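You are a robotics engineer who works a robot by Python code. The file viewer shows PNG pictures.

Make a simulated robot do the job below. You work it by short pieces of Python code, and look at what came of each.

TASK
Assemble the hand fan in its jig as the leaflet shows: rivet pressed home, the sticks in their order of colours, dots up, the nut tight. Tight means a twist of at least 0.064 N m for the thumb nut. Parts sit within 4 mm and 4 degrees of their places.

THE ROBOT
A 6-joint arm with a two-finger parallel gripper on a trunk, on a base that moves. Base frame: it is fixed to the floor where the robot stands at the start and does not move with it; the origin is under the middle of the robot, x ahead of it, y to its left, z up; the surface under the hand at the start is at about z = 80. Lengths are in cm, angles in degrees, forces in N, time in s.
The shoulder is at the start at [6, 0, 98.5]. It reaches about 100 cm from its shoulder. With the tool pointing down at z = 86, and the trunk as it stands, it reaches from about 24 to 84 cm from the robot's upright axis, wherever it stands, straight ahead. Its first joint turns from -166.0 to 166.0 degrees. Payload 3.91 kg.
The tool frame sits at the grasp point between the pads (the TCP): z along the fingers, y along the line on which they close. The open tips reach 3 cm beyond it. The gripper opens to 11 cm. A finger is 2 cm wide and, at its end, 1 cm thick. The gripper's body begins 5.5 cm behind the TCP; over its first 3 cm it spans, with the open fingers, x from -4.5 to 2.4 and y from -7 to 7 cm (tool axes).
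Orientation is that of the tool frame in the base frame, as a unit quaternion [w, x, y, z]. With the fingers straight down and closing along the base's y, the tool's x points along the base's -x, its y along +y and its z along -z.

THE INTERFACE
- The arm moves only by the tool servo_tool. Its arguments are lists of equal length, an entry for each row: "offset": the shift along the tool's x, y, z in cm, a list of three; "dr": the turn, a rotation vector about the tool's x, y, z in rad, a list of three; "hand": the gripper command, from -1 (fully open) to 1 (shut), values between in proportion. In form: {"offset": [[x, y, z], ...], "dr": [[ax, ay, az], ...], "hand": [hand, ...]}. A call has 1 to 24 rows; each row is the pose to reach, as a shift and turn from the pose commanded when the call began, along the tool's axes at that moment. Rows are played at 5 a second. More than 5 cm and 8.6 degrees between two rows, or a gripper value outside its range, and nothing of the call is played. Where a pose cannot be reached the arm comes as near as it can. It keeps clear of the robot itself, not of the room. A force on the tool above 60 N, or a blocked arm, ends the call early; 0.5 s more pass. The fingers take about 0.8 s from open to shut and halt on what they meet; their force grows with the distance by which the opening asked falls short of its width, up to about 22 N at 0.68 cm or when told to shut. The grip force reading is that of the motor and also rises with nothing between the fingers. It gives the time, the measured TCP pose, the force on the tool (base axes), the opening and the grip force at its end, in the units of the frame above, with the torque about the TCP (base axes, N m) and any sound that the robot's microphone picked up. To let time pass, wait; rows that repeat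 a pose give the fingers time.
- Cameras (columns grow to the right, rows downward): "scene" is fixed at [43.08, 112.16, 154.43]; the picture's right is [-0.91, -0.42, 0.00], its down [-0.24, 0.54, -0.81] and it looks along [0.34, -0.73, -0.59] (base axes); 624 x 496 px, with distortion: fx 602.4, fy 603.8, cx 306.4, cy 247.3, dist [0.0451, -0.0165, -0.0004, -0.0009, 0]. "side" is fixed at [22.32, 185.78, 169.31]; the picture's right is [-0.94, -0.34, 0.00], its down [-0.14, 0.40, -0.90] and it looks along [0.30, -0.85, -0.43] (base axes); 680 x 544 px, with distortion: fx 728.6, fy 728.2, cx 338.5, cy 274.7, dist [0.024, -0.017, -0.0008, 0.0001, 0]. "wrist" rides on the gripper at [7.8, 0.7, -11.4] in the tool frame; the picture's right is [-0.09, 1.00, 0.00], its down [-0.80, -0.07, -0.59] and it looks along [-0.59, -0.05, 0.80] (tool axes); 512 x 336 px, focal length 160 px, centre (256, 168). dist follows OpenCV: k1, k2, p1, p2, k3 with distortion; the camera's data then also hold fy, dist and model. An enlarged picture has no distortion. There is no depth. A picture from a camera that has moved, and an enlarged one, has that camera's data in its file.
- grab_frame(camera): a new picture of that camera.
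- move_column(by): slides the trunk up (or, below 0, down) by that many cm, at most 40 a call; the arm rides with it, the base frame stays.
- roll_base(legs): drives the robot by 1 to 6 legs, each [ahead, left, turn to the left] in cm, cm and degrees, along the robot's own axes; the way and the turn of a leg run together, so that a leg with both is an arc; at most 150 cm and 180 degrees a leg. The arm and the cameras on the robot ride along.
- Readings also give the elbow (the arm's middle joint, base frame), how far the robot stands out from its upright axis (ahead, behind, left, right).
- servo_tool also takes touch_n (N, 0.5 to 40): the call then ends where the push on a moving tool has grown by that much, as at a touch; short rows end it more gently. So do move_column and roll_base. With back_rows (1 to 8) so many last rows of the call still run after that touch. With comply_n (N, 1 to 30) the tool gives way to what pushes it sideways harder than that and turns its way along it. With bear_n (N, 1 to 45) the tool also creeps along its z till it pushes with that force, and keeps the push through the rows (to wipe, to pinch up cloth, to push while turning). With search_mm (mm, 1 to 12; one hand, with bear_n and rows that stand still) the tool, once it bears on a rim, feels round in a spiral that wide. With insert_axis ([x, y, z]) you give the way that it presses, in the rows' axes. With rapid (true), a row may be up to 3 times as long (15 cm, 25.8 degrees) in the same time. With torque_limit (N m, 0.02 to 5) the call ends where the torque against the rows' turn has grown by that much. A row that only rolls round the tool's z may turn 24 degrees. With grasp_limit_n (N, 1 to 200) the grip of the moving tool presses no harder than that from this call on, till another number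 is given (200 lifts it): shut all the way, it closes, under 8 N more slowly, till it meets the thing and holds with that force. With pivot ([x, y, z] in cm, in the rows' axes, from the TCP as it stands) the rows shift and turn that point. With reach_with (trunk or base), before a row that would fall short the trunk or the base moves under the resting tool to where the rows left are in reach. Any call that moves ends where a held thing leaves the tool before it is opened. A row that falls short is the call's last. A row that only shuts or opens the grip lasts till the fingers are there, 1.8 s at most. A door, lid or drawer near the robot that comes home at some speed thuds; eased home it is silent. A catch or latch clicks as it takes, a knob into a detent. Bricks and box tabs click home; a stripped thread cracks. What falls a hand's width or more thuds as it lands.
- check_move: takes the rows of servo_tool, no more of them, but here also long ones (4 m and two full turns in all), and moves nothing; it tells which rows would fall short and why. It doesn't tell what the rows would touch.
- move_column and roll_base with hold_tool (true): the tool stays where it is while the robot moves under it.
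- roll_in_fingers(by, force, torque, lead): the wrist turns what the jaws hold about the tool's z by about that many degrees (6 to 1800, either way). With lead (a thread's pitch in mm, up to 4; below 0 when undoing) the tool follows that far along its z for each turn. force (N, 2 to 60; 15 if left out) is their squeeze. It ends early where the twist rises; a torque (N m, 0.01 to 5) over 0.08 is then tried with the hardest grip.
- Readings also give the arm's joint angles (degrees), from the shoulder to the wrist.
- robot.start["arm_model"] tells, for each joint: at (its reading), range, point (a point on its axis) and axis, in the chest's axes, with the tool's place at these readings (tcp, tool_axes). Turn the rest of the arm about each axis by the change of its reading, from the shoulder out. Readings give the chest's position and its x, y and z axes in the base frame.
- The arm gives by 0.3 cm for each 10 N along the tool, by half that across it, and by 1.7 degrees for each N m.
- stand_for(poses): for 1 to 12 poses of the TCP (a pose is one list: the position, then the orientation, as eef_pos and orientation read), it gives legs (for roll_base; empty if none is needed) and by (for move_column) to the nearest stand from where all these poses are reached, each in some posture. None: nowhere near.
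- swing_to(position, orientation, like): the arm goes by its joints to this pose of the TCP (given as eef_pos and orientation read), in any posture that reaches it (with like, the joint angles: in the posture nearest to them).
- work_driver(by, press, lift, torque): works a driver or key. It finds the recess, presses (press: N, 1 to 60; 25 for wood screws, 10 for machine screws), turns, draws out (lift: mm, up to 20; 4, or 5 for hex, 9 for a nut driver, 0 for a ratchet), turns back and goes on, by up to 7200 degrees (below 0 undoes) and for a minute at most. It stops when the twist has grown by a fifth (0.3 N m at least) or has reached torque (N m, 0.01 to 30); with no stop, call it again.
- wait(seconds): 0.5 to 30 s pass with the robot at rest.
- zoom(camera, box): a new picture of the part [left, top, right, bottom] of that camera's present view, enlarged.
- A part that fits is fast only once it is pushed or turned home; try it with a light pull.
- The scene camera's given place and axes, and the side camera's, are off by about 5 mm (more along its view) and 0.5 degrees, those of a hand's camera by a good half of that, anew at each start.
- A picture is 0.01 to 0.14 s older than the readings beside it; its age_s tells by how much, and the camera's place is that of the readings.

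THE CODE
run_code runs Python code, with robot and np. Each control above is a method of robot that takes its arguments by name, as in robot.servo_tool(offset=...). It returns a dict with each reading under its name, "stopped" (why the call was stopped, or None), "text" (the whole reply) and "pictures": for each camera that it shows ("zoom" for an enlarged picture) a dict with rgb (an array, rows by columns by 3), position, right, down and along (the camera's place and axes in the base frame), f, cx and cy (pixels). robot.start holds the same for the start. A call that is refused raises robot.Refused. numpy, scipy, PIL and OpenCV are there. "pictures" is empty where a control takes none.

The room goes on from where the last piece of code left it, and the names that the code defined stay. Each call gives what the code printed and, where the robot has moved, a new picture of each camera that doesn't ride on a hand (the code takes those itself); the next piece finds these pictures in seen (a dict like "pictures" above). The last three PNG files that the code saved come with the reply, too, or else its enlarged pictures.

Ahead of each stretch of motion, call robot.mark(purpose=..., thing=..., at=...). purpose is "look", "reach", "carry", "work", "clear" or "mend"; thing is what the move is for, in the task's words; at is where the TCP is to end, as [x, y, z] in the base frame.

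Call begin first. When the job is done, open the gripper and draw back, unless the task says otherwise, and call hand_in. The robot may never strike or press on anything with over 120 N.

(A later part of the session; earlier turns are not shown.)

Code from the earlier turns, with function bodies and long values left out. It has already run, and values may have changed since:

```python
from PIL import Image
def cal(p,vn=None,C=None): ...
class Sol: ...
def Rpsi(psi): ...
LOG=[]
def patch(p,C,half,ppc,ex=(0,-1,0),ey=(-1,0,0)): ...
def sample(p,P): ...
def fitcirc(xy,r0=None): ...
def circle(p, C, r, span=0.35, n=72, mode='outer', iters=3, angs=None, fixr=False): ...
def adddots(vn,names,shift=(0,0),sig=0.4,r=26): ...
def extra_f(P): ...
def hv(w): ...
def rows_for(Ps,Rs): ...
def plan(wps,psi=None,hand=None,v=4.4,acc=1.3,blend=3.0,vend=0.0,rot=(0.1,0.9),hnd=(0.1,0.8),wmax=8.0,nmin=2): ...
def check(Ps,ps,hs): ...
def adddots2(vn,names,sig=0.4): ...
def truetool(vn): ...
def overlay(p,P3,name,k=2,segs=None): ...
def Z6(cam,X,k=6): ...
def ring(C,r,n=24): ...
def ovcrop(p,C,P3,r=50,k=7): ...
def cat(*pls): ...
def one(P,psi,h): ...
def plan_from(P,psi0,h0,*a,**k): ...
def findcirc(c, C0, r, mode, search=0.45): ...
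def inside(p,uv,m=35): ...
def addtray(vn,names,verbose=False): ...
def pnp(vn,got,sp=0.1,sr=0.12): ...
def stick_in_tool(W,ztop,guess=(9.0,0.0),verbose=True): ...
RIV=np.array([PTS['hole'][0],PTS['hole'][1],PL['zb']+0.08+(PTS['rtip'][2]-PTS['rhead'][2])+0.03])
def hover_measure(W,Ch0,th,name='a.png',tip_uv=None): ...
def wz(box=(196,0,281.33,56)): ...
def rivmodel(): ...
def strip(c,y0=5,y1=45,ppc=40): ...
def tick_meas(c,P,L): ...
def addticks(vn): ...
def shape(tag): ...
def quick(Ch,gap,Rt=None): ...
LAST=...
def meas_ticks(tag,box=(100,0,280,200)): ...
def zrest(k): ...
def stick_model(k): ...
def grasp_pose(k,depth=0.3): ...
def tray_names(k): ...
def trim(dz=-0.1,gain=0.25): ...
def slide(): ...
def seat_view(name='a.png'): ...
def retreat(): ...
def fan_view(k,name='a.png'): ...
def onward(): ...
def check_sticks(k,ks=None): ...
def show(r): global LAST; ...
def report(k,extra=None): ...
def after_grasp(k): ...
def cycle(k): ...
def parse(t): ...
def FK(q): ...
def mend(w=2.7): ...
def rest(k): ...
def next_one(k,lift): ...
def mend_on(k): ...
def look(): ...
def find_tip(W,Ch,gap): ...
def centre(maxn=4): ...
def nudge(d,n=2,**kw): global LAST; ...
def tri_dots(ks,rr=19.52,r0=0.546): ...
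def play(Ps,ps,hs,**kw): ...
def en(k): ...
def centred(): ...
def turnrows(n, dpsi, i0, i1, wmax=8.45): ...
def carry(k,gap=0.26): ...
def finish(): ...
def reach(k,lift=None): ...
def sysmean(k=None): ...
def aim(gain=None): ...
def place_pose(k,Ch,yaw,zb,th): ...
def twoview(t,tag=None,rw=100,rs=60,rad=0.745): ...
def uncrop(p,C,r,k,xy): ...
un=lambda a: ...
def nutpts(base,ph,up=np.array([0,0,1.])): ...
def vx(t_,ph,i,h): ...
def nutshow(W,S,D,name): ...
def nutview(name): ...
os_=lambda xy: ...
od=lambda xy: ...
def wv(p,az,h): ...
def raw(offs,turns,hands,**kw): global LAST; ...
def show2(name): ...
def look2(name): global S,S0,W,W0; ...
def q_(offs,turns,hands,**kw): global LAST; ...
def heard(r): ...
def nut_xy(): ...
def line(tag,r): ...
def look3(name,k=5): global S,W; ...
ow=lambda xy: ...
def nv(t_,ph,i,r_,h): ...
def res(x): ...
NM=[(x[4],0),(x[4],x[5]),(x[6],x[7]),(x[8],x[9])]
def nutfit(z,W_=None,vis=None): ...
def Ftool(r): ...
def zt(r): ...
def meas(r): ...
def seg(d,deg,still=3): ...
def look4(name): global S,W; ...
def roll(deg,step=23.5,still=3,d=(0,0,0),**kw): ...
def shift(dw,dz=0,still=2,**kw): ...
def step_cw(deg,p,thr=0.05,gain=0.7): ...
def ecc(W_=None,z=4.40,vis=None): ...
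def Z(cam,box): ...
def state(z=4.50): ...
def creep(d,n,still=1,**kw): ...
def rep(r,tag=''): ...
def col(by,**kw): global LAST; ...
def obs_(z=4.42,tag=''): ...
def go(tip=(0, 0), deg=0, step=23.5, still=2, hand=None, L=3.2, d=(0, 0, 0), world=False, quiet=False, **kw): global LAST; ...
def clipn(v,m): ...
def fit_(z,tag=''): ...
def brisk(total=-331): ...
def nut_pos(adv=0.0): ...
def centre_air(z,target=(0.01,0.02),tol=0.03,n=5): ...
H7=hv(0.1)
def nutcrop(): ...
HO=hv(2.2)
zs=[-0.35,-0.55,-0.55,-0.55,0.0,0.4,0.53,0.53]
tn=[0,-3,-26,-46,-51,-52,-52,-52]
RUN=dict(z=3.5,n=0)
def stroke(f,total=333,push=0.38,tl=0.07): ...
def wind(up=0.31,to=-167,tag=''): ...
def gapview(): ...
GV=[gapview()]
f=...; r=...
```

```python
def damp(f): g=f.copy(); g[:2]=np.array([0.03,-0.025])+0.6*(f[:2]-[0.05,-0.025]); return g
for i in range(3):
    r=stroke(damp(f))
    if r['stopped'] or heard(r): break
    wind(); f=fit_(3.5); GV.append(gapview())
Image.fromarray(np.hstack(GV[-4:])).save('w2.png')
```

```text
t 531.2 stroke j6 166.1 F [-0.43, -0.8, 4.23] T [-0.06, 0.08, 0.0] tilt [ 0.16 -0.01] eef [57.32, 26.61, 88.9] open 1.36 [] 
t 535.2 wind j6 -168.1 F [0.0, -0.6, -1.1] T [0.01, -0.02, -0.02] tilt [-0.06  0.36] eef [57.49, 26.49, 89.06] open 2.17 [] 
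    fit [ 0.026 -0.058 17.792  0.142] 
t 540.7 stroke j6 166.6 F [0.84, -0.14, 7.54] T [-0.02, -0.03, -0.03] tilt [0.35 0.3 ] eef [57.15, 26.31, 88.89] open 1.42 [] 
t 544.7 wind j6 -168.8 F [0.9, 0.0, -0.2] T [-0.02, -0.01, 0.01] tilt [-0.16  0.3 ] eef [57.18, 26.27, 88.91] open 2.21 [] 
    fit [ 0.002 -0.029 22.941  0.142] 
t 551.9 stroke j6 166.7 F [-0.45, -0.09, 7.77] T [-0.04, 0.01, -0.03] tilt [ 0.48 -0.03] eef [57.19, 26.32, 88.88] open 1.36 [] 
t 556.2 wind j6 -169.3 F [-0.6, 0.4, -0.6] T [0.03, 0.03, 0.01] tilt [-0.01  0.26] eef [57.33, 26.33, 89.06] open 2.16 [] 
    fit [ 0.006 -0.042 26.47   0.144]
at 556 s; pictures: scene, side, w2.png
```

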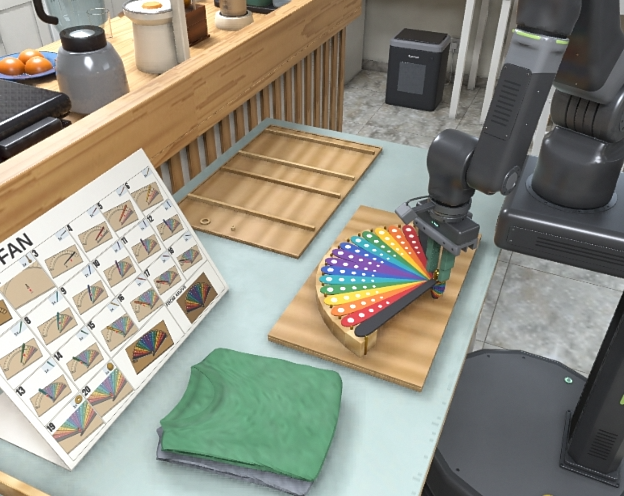

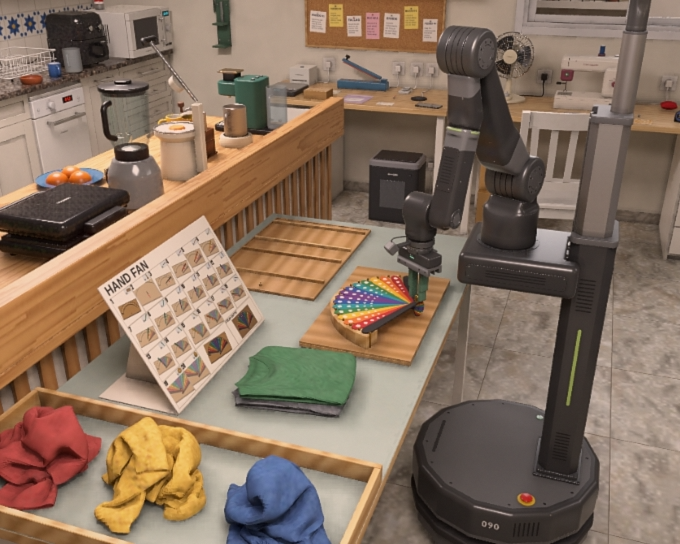

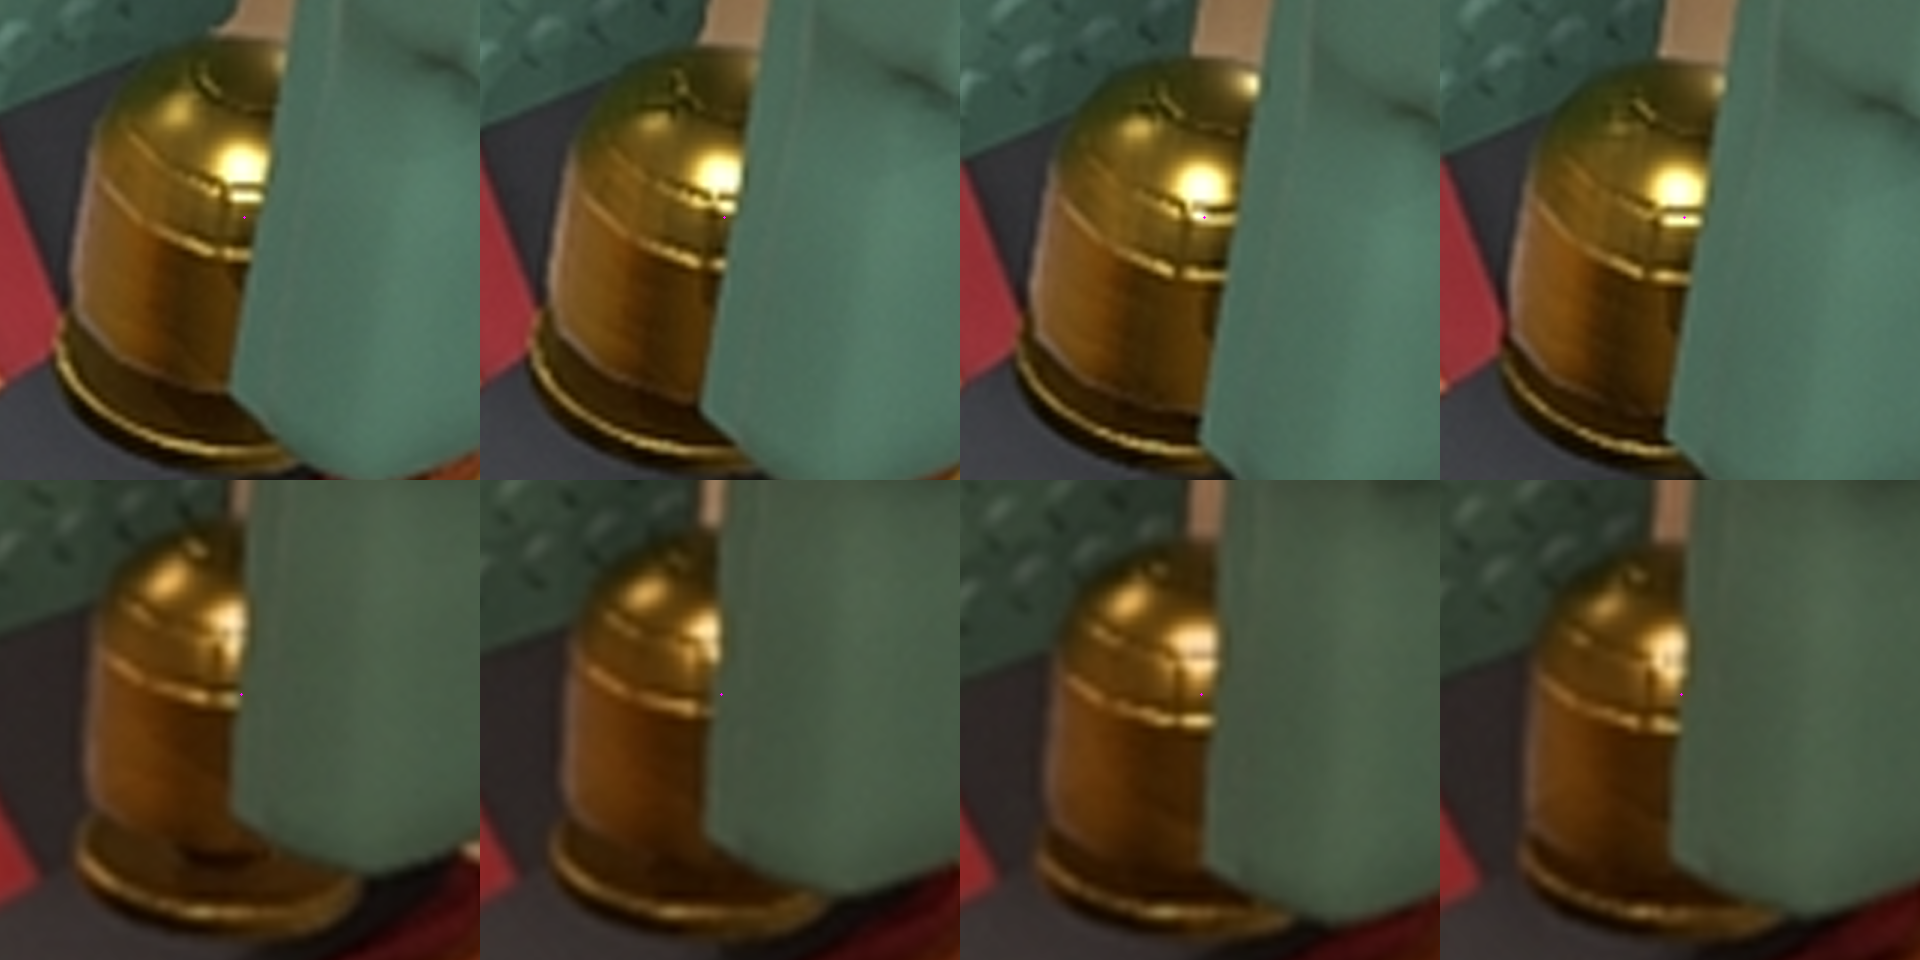

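```python
print(LOG[-2]); look4('w1')
Z_=robot.zoom(camera='scene',box=[118,335,178,383])['pictures']['zoom']; Z2_=robot.zoom(camera='scene',box=[68,385,128,433])['pictures']['zoom']; Z3_=robot.zoom(camera='scene',box=[168,272,228,320])['pictures']['zoom']
Image.fromarray(np.hstack([Z2_['rgb'],Z_['rgb'],Z3_['rgb']])).save('leaf.png')
```

```text
time_s: 551.9
eef_pos: [57.19, 26.32, 88.88]
orientation: [0.003, 0.754, 0.657, 0.003]
force: [0.0, 0.1, 7.6]
mean force: [-0.45, -0.09, 7.77]
ft_torque: [-0.04, 0.01, -0.03]
opening: 1.36
grip_force: 21.9
joint angles: [-67.5, 45.3, 0.0, 120.6, -1.2, 13.8, 166.7]
elbow: [49.62, 25.28, 145.48]
joints allow a turn about the tool's z of: [10.0, -340.0]
trunk travel left (down, up): [-52.9, 1.1]
robot x, y, heading: [33.52, 0.11, -0.0]
stands out: [29.9, 28.0, 36.6, 28.0]
chest position: [33.23, 0.19, 111.81]
chest axes: [[1.0, 0.0001, 0.0001], [-0.0001, 1.0, -0.0011], [-0.0001, 0.0011, 1.0]]
at 556 s; pictures: w1.png, leaf.png
```

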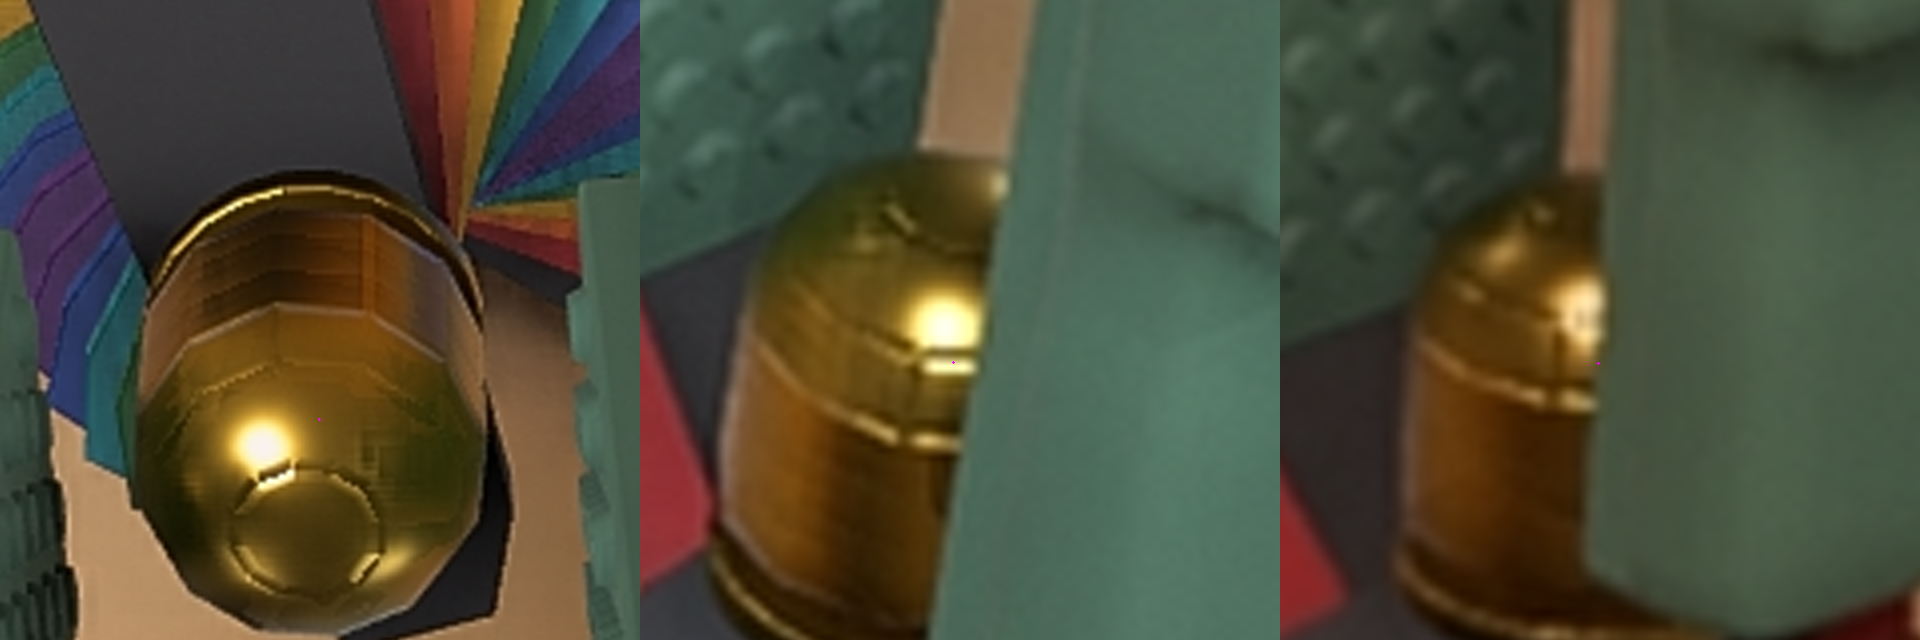

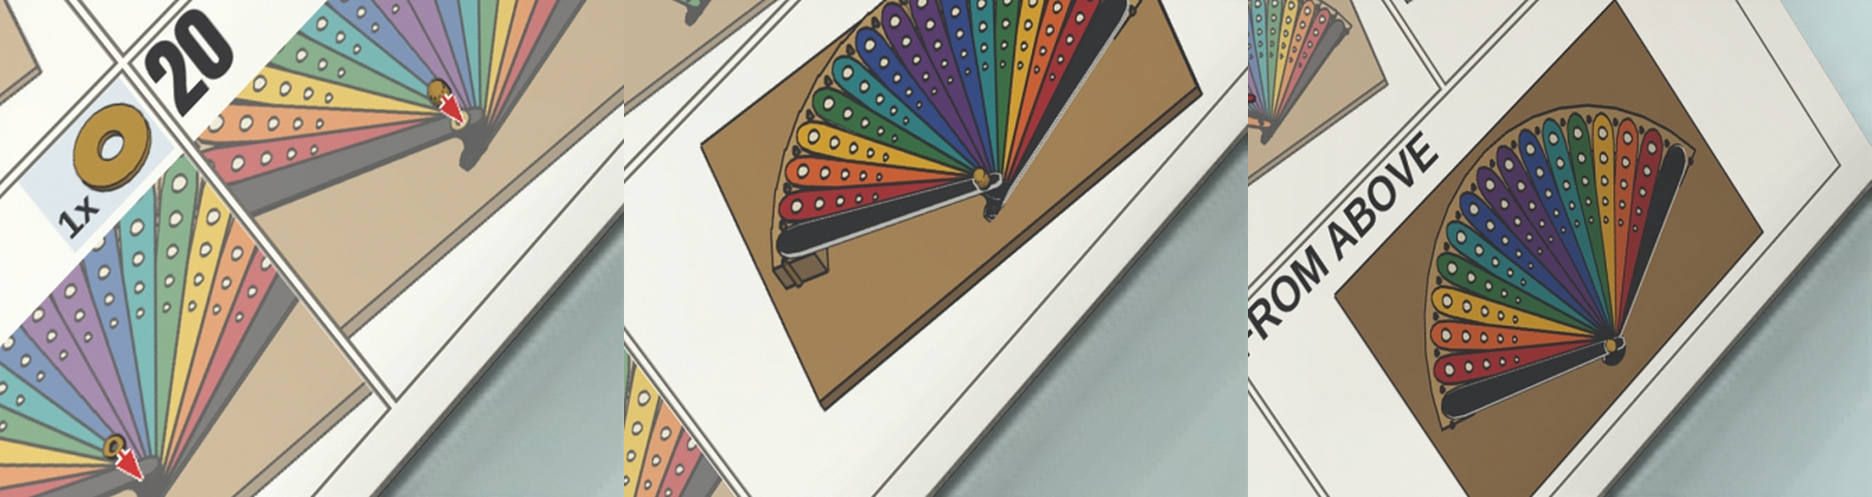

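```python
r=stroke(damp(f),push=0.45,tl=0.03); print(r['text']); f2=fit_(3.45); GV.append(gapview())
Image.fromarray(np.hstack(GV[-4:])).save('w2.png')
```

```text
t 557.9 stroke j6 -167.5 F [0.3, 0.6, 1.8] T [0.0, 0.01, -0.01] tilt [0.1  0.31] eef [57.3, 26.37, 89.03] open 1.43 [] stopped in row 5: the torque grew by the amount asked; the commanded pose is now the measured one
time_s: 557.9
eef_pos: [57.3, 26.37, 89.03]
orientation: [-0.002, 0.888, 0.46, 0.002]
force: [0.3, 0.6, 1.8]
ft_torque: [0.0, 0.01, -0.01]
opening: 1.43
grip_force: 21.6
joint angles: [-67.4, 45.2, 0.0, 120.5, 0.1, 13.8, -167.5]
elbow: [49.78, 25.1, 145.3]
joints allow a turn about the tool's z of: [340.0, 0.0]
trunk travel left (down, up): [-53.2, 0.8]
robot x, y, heading: [33.52, 0.11, -0.0]
stands out: [31.5, 28.0, 34.8, 28.0]
chest position: [33.25, 0.21, 111.8]
chest axes: [[1.0, 0.0001, -0.0001], [-0.0001, 1.0, -0.0013], [0.0001, 0.0013, 1.0]]
stopped in row 5: the torque grew by the amount asked; the commanded pose is now the measured one
    fit [-0.015 -0.014 26.471  0.142]
at 558 s; pictures: scene, side, w2.png
```

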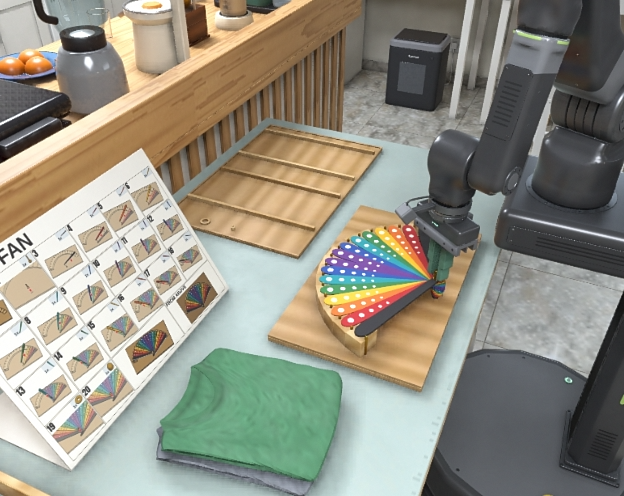

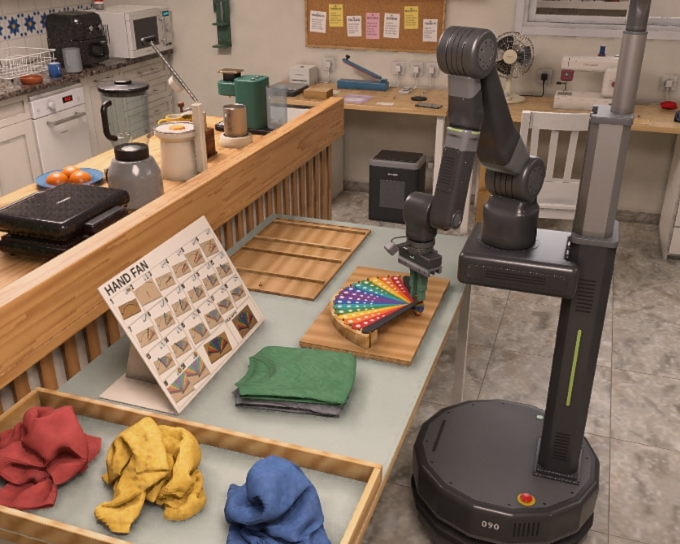

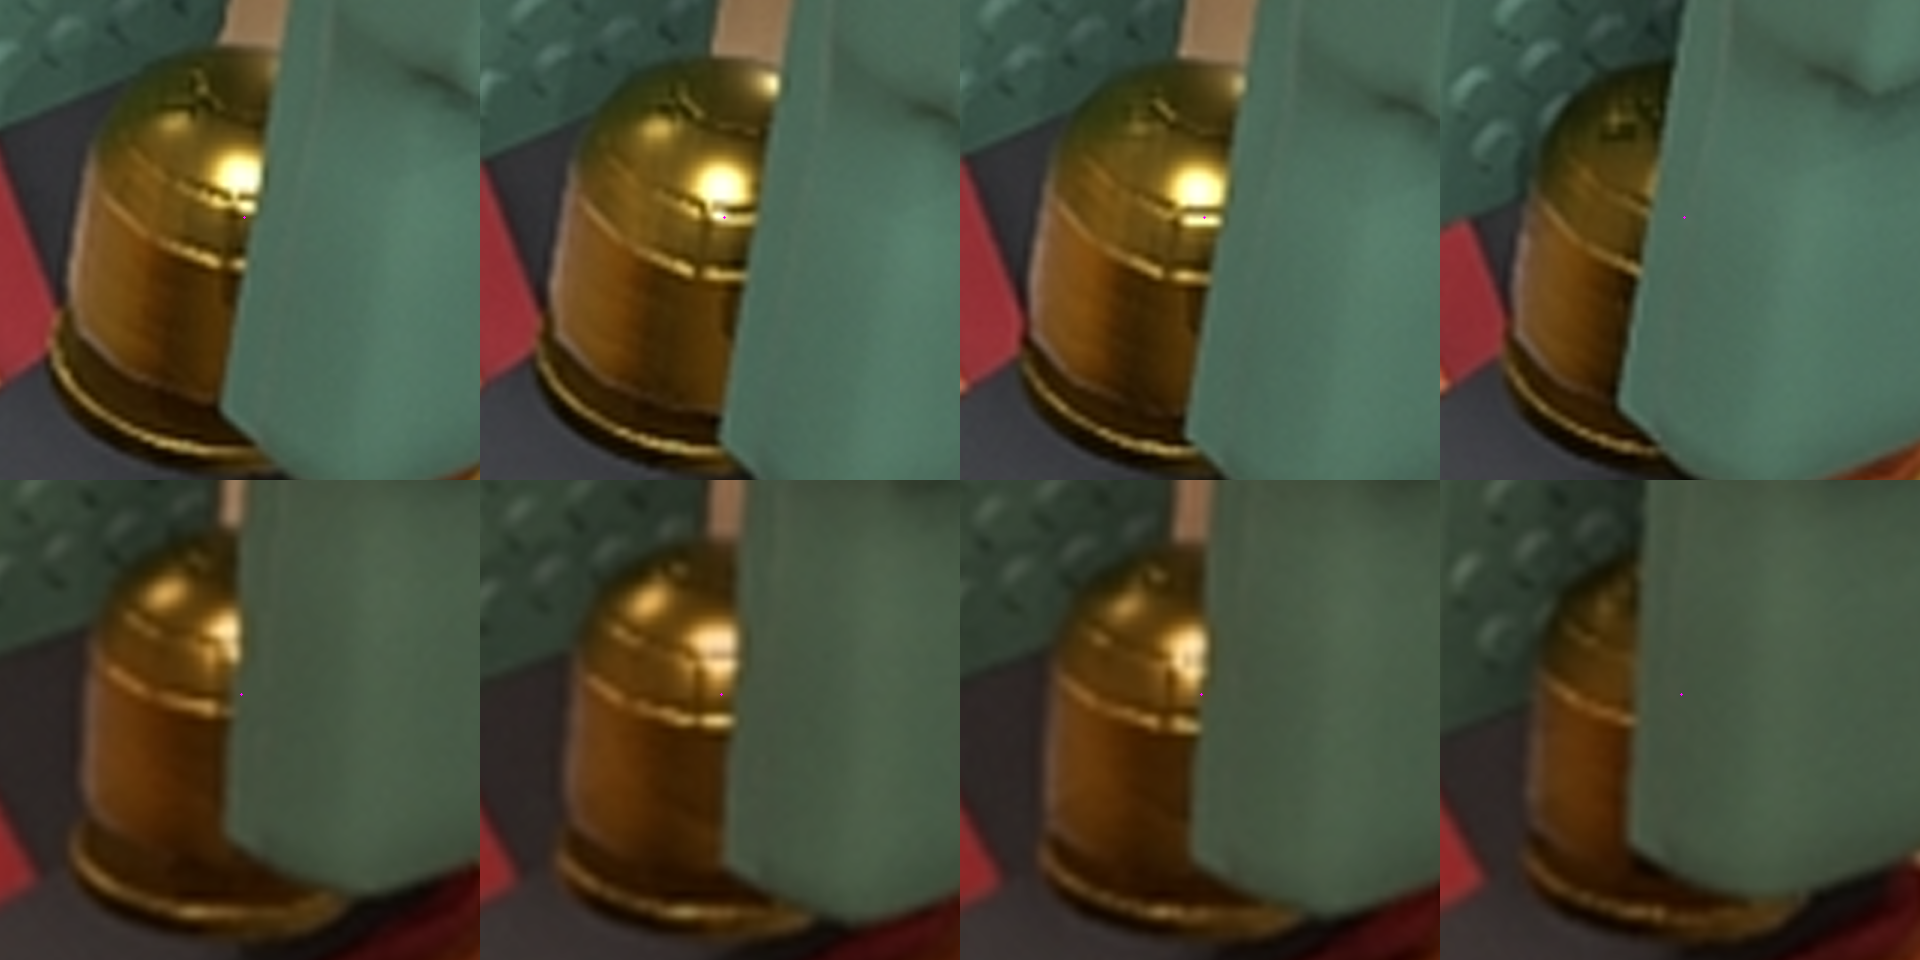

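```python
H7=1.0
r=go(d=(0,0,0.4),still=2)
Tz=[]
for i in range(4):
    r=go(deg=15,step=5,still=0,torque_limit=0.09); Tz.append(r['ft_torque'][2]); f2=fit_(3.45)
    if r['stopped'] or heard(r): break
print(Tz)
```

```text
t 558.5 tip [0. 0.] d [0.  0.  0.4] turn 0 j6 -167.4 F [-0.61, 0.18, 10.75] T [0.0, 0.01, -0.01] tilt [0.1  0.31] eef [57.38, 26.41, 88.84] open 1.43 [] 
t 559.5 tip [0. 0.] d [0. 0. 0.] turn 15 j6 -151.6 F [0.8, 0.4, 6.8] T [-0.02, 0.04, 0.02] tilt [0.25 0.33] eef [57.27, 26.22, 88.6] open 1.36 [] 
    fit [-0.097 -0.037 19.412  0.139] 
t 560.4 tip [0. 0.] d [0. 0. 0.] turn 15 j6 -137.2 F [0.0, -0.5, 6.8] T [0.0, -0.03, 0.0] tilt [0.37 0.43] eef [57.27, 26.19, 88.58] open 1.35 [] 
    fit [-0.113 -0.026  5.297  0.142] 
t 561.3 tip [0. 0.] d [0. 0. 0.] turn 15 j6 -121.0 F [-0.4, 0.6, 7.3] T [-0.01, 0.01, 0.01] tilt [0.45 0.15] eef [57.26, 26.19, 88.57] open 1.35 [] 
    fit [-0.103 -0.023  7.059  0.138] 
t 562.2 tip [0. 0.] d [0. 0. 0.] turn 15 j6 -106.3 F [-0.9, 1.1, 8.7] T [0.01, 0.01, 0.02] tilt [0.47 0.32] eef [57.29, 26.22, 88.56] open 1.35 [] 
    fit [-0.115 -0.018  7.059  0.138] 
[0.02, 0.0, 0.01, 0.02]
at 562 s; pictures: scene, side, 1771_zoom.png, 1773_zoom.png, 1775_zoom.png
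```

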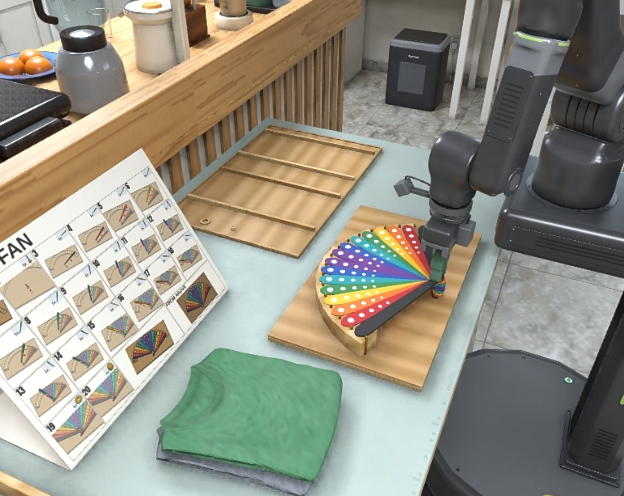

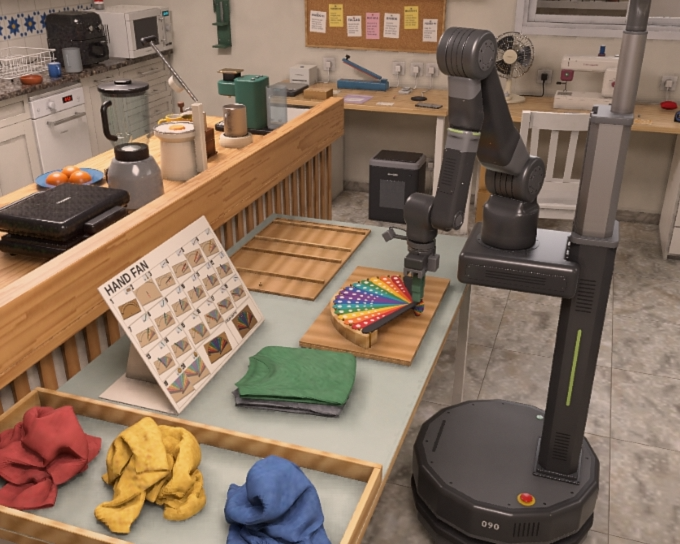

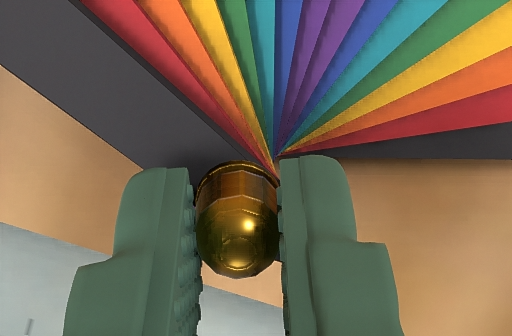

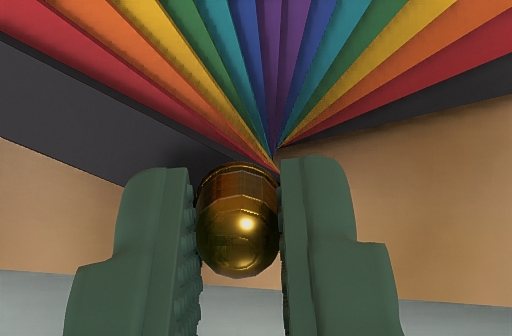

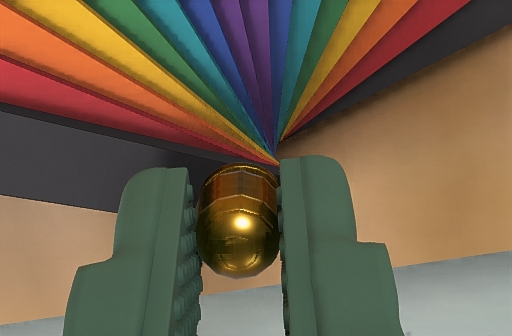

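```python
tn=[3,10]+list(np.linspace(25,258,11))+[268,273]
r=q_([[0,0,0]]*len(tn),tn,[1]*len(tn),torque_limit=0.05); rep(r); f2=fit_(3.25); look4('w1')
```

```text
t 566.7  j6 165.5 F [-0.8, 0.4, 5.1] T [0.0, 0.06, -0.05] tilt [0.27 0.39] eef [57.3, 26.24, 88.56] open 1.35 [] 
    fit [ 0.012 -0.017  7.443  0.145]
at 567 s; pictures: scene, side, w1.png
```

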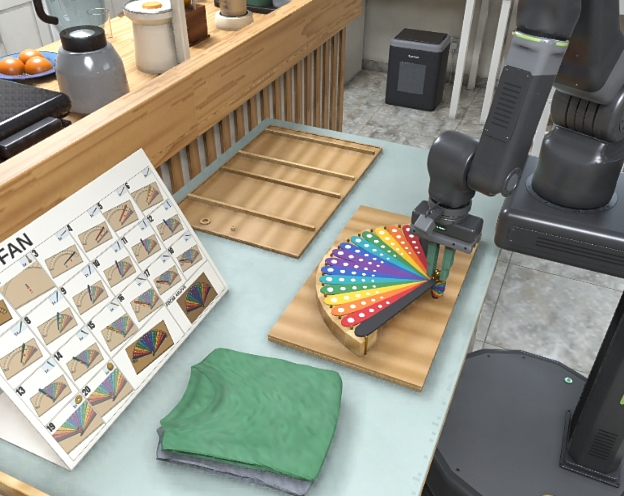

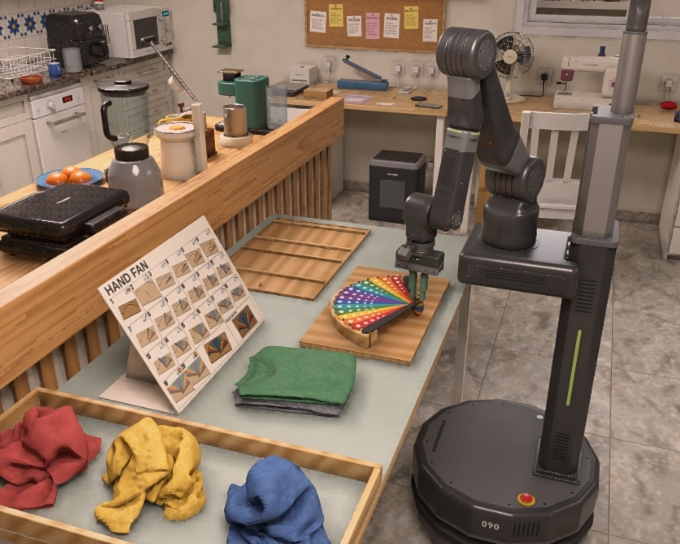

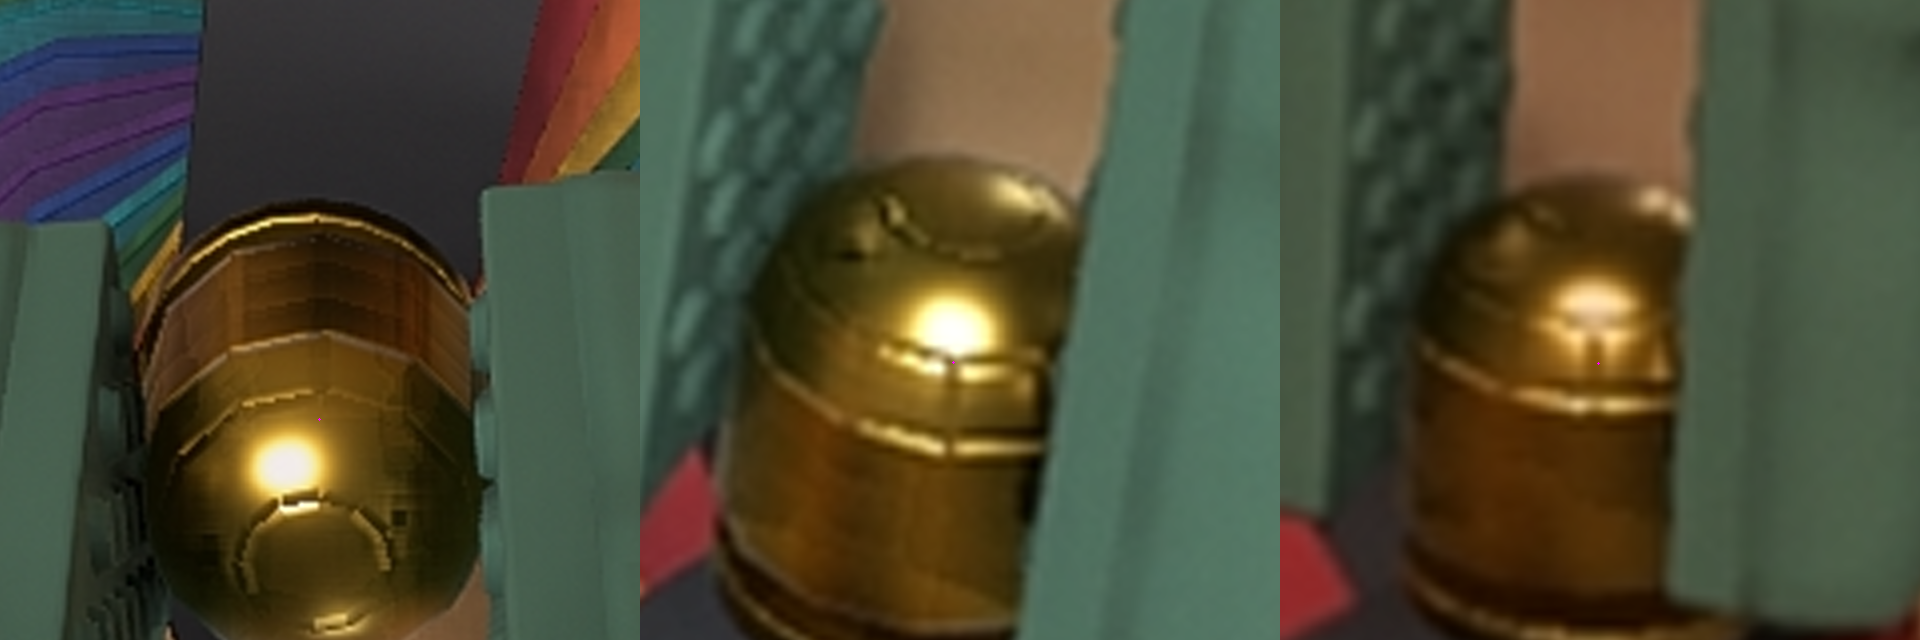

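```python
robot.mark(purpose='reach',thing='thumb nut (its dome)',at=[57.24,26.24,89.95])
zs=[-0.1,-0.5,-1.1,-1.55]+[-1.55]*7; tn=[0,-4,-12,-20,-43,-66,-89,-112,-135,-150,-155]
r=q_([[0,0,z_] for z_ in zs],tn,[hv(1.9)]+[HO]*10); rep(r); f=fit_(4.55); print(nut_pos(0.28)); look4('w1')
```

```text
t 570.2  j6 10.1 F [-1.0, 0.6, -0.1] T [-0.01, 0.02, 0.01] tilt [0.04 0.41] eef [57.25, 26.38, 89.95] open 2.14 [] 
    fit [-0.024 -0.046 12.353  0.136] 
[ 0.121 -0.06 ]
at 570 s; pictures: scene, side, w1.png
```

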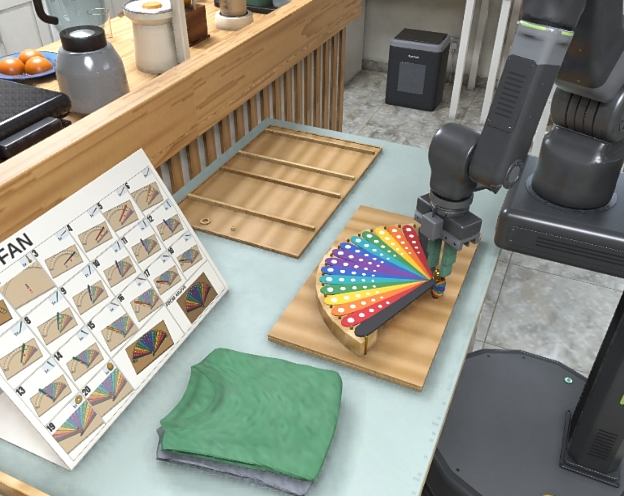

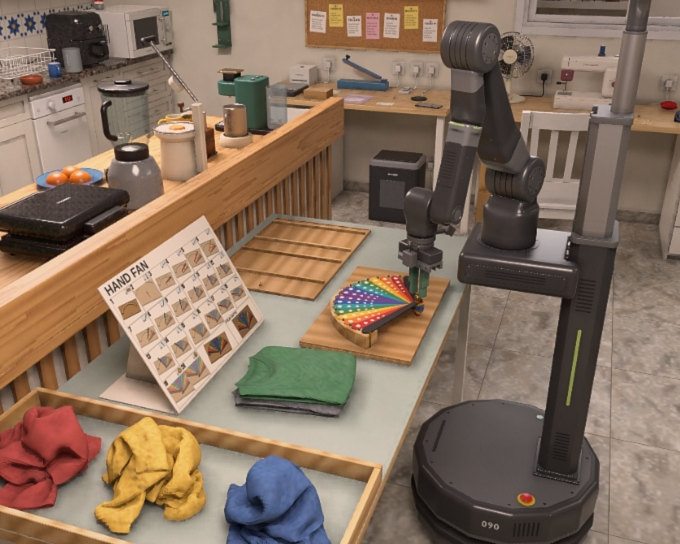

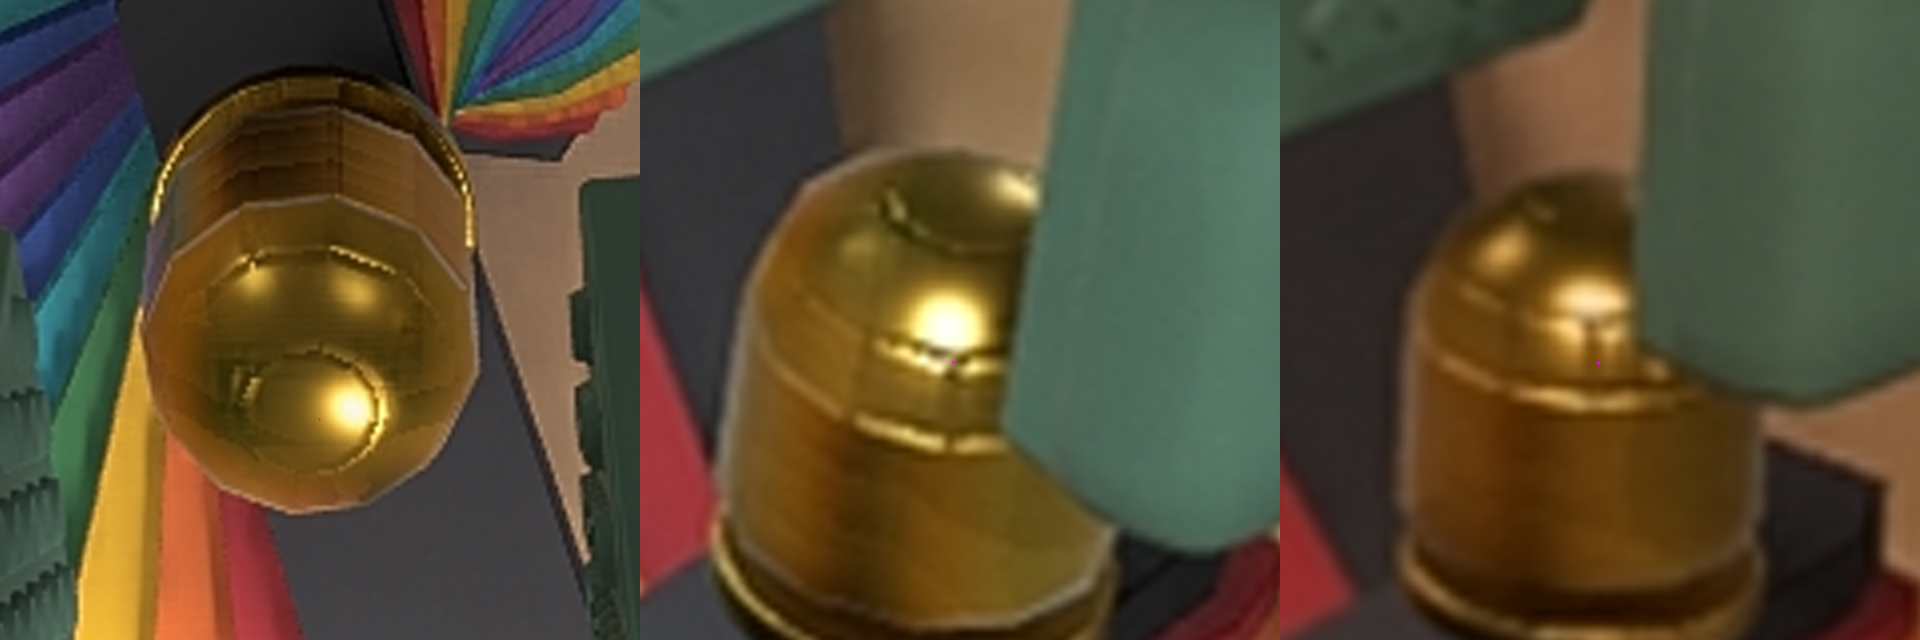

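```python
import inspect
look4('l4')
Image.fromarray(robot.grab_frame(camera='scene')['pictures']['scene']['rgb']).resize((1248,992)).save('sc.png')
print(NM, RIV)
```

```text
[(np.float64(0.7484916071423158), 0), (np.float64(0.7484916071423158), np.float64(0.8768118866617342)), (np.float64(0.6547579848248225), np.float64(1.1532442858889087)), (np.float64(0.3016668462431677), np.float64(1.417341511975715))] [57.217 26.212 85.971]
at 570 s; pictures: l4.png, sc.png
```

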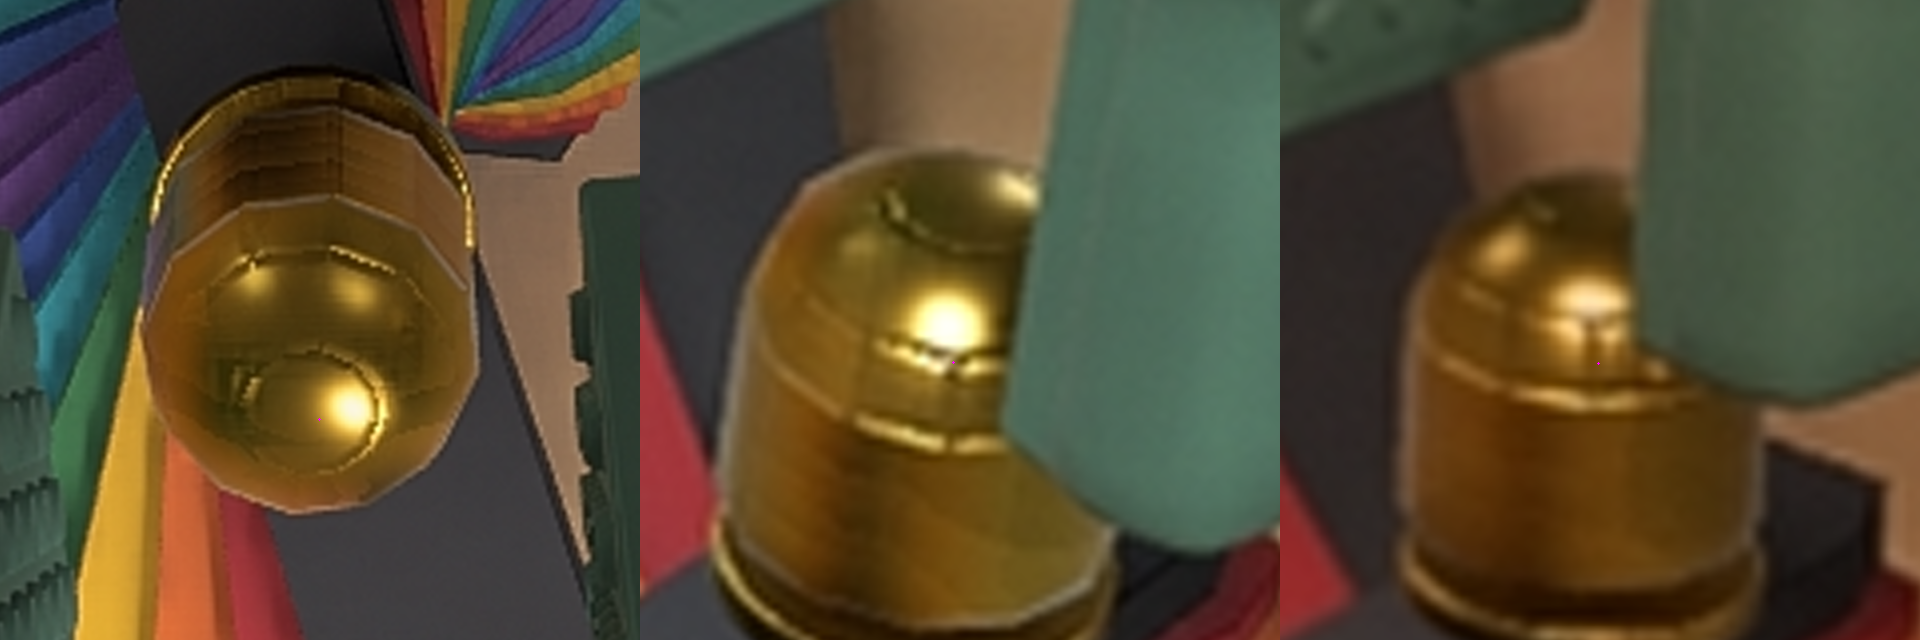

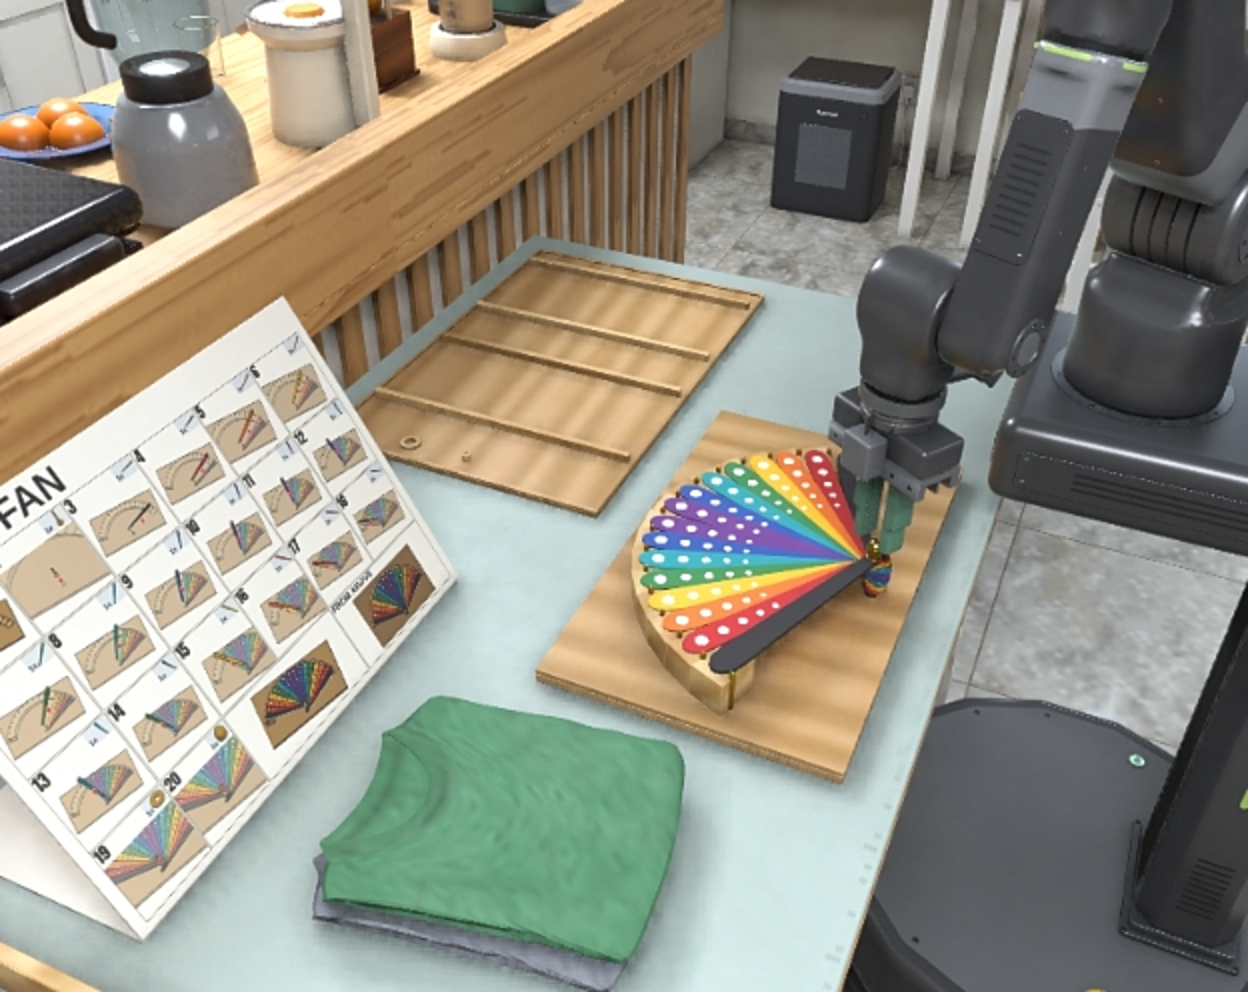

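```python
robot.mark(purpose='work',thing='thumb nut',at=[57.25,26.35,89.7])
d=[-0.04,-0.02]
r=q_([[d[0],d[1],0]]*3+[[d[0],d[1],0.2],[d[0],d[1],0.4],[d[0],d[1],0.6],[d[0],d[1],0.6],[d[0],d[1],0.6]],[0]*8,[hv(0.8)]*8); rep(r,'wedge')
look4('l4')
```

```text
t 572.1 wedge j6 10.1 F [-0.16, 0.77, 12.54] T [-0.02, -0.01, 0.04] tilt [0.04 0.41] eef [57.31, 26.43, 89.79] open 0.77 []
at 572 s; pictures: scene, side, l4.png
```

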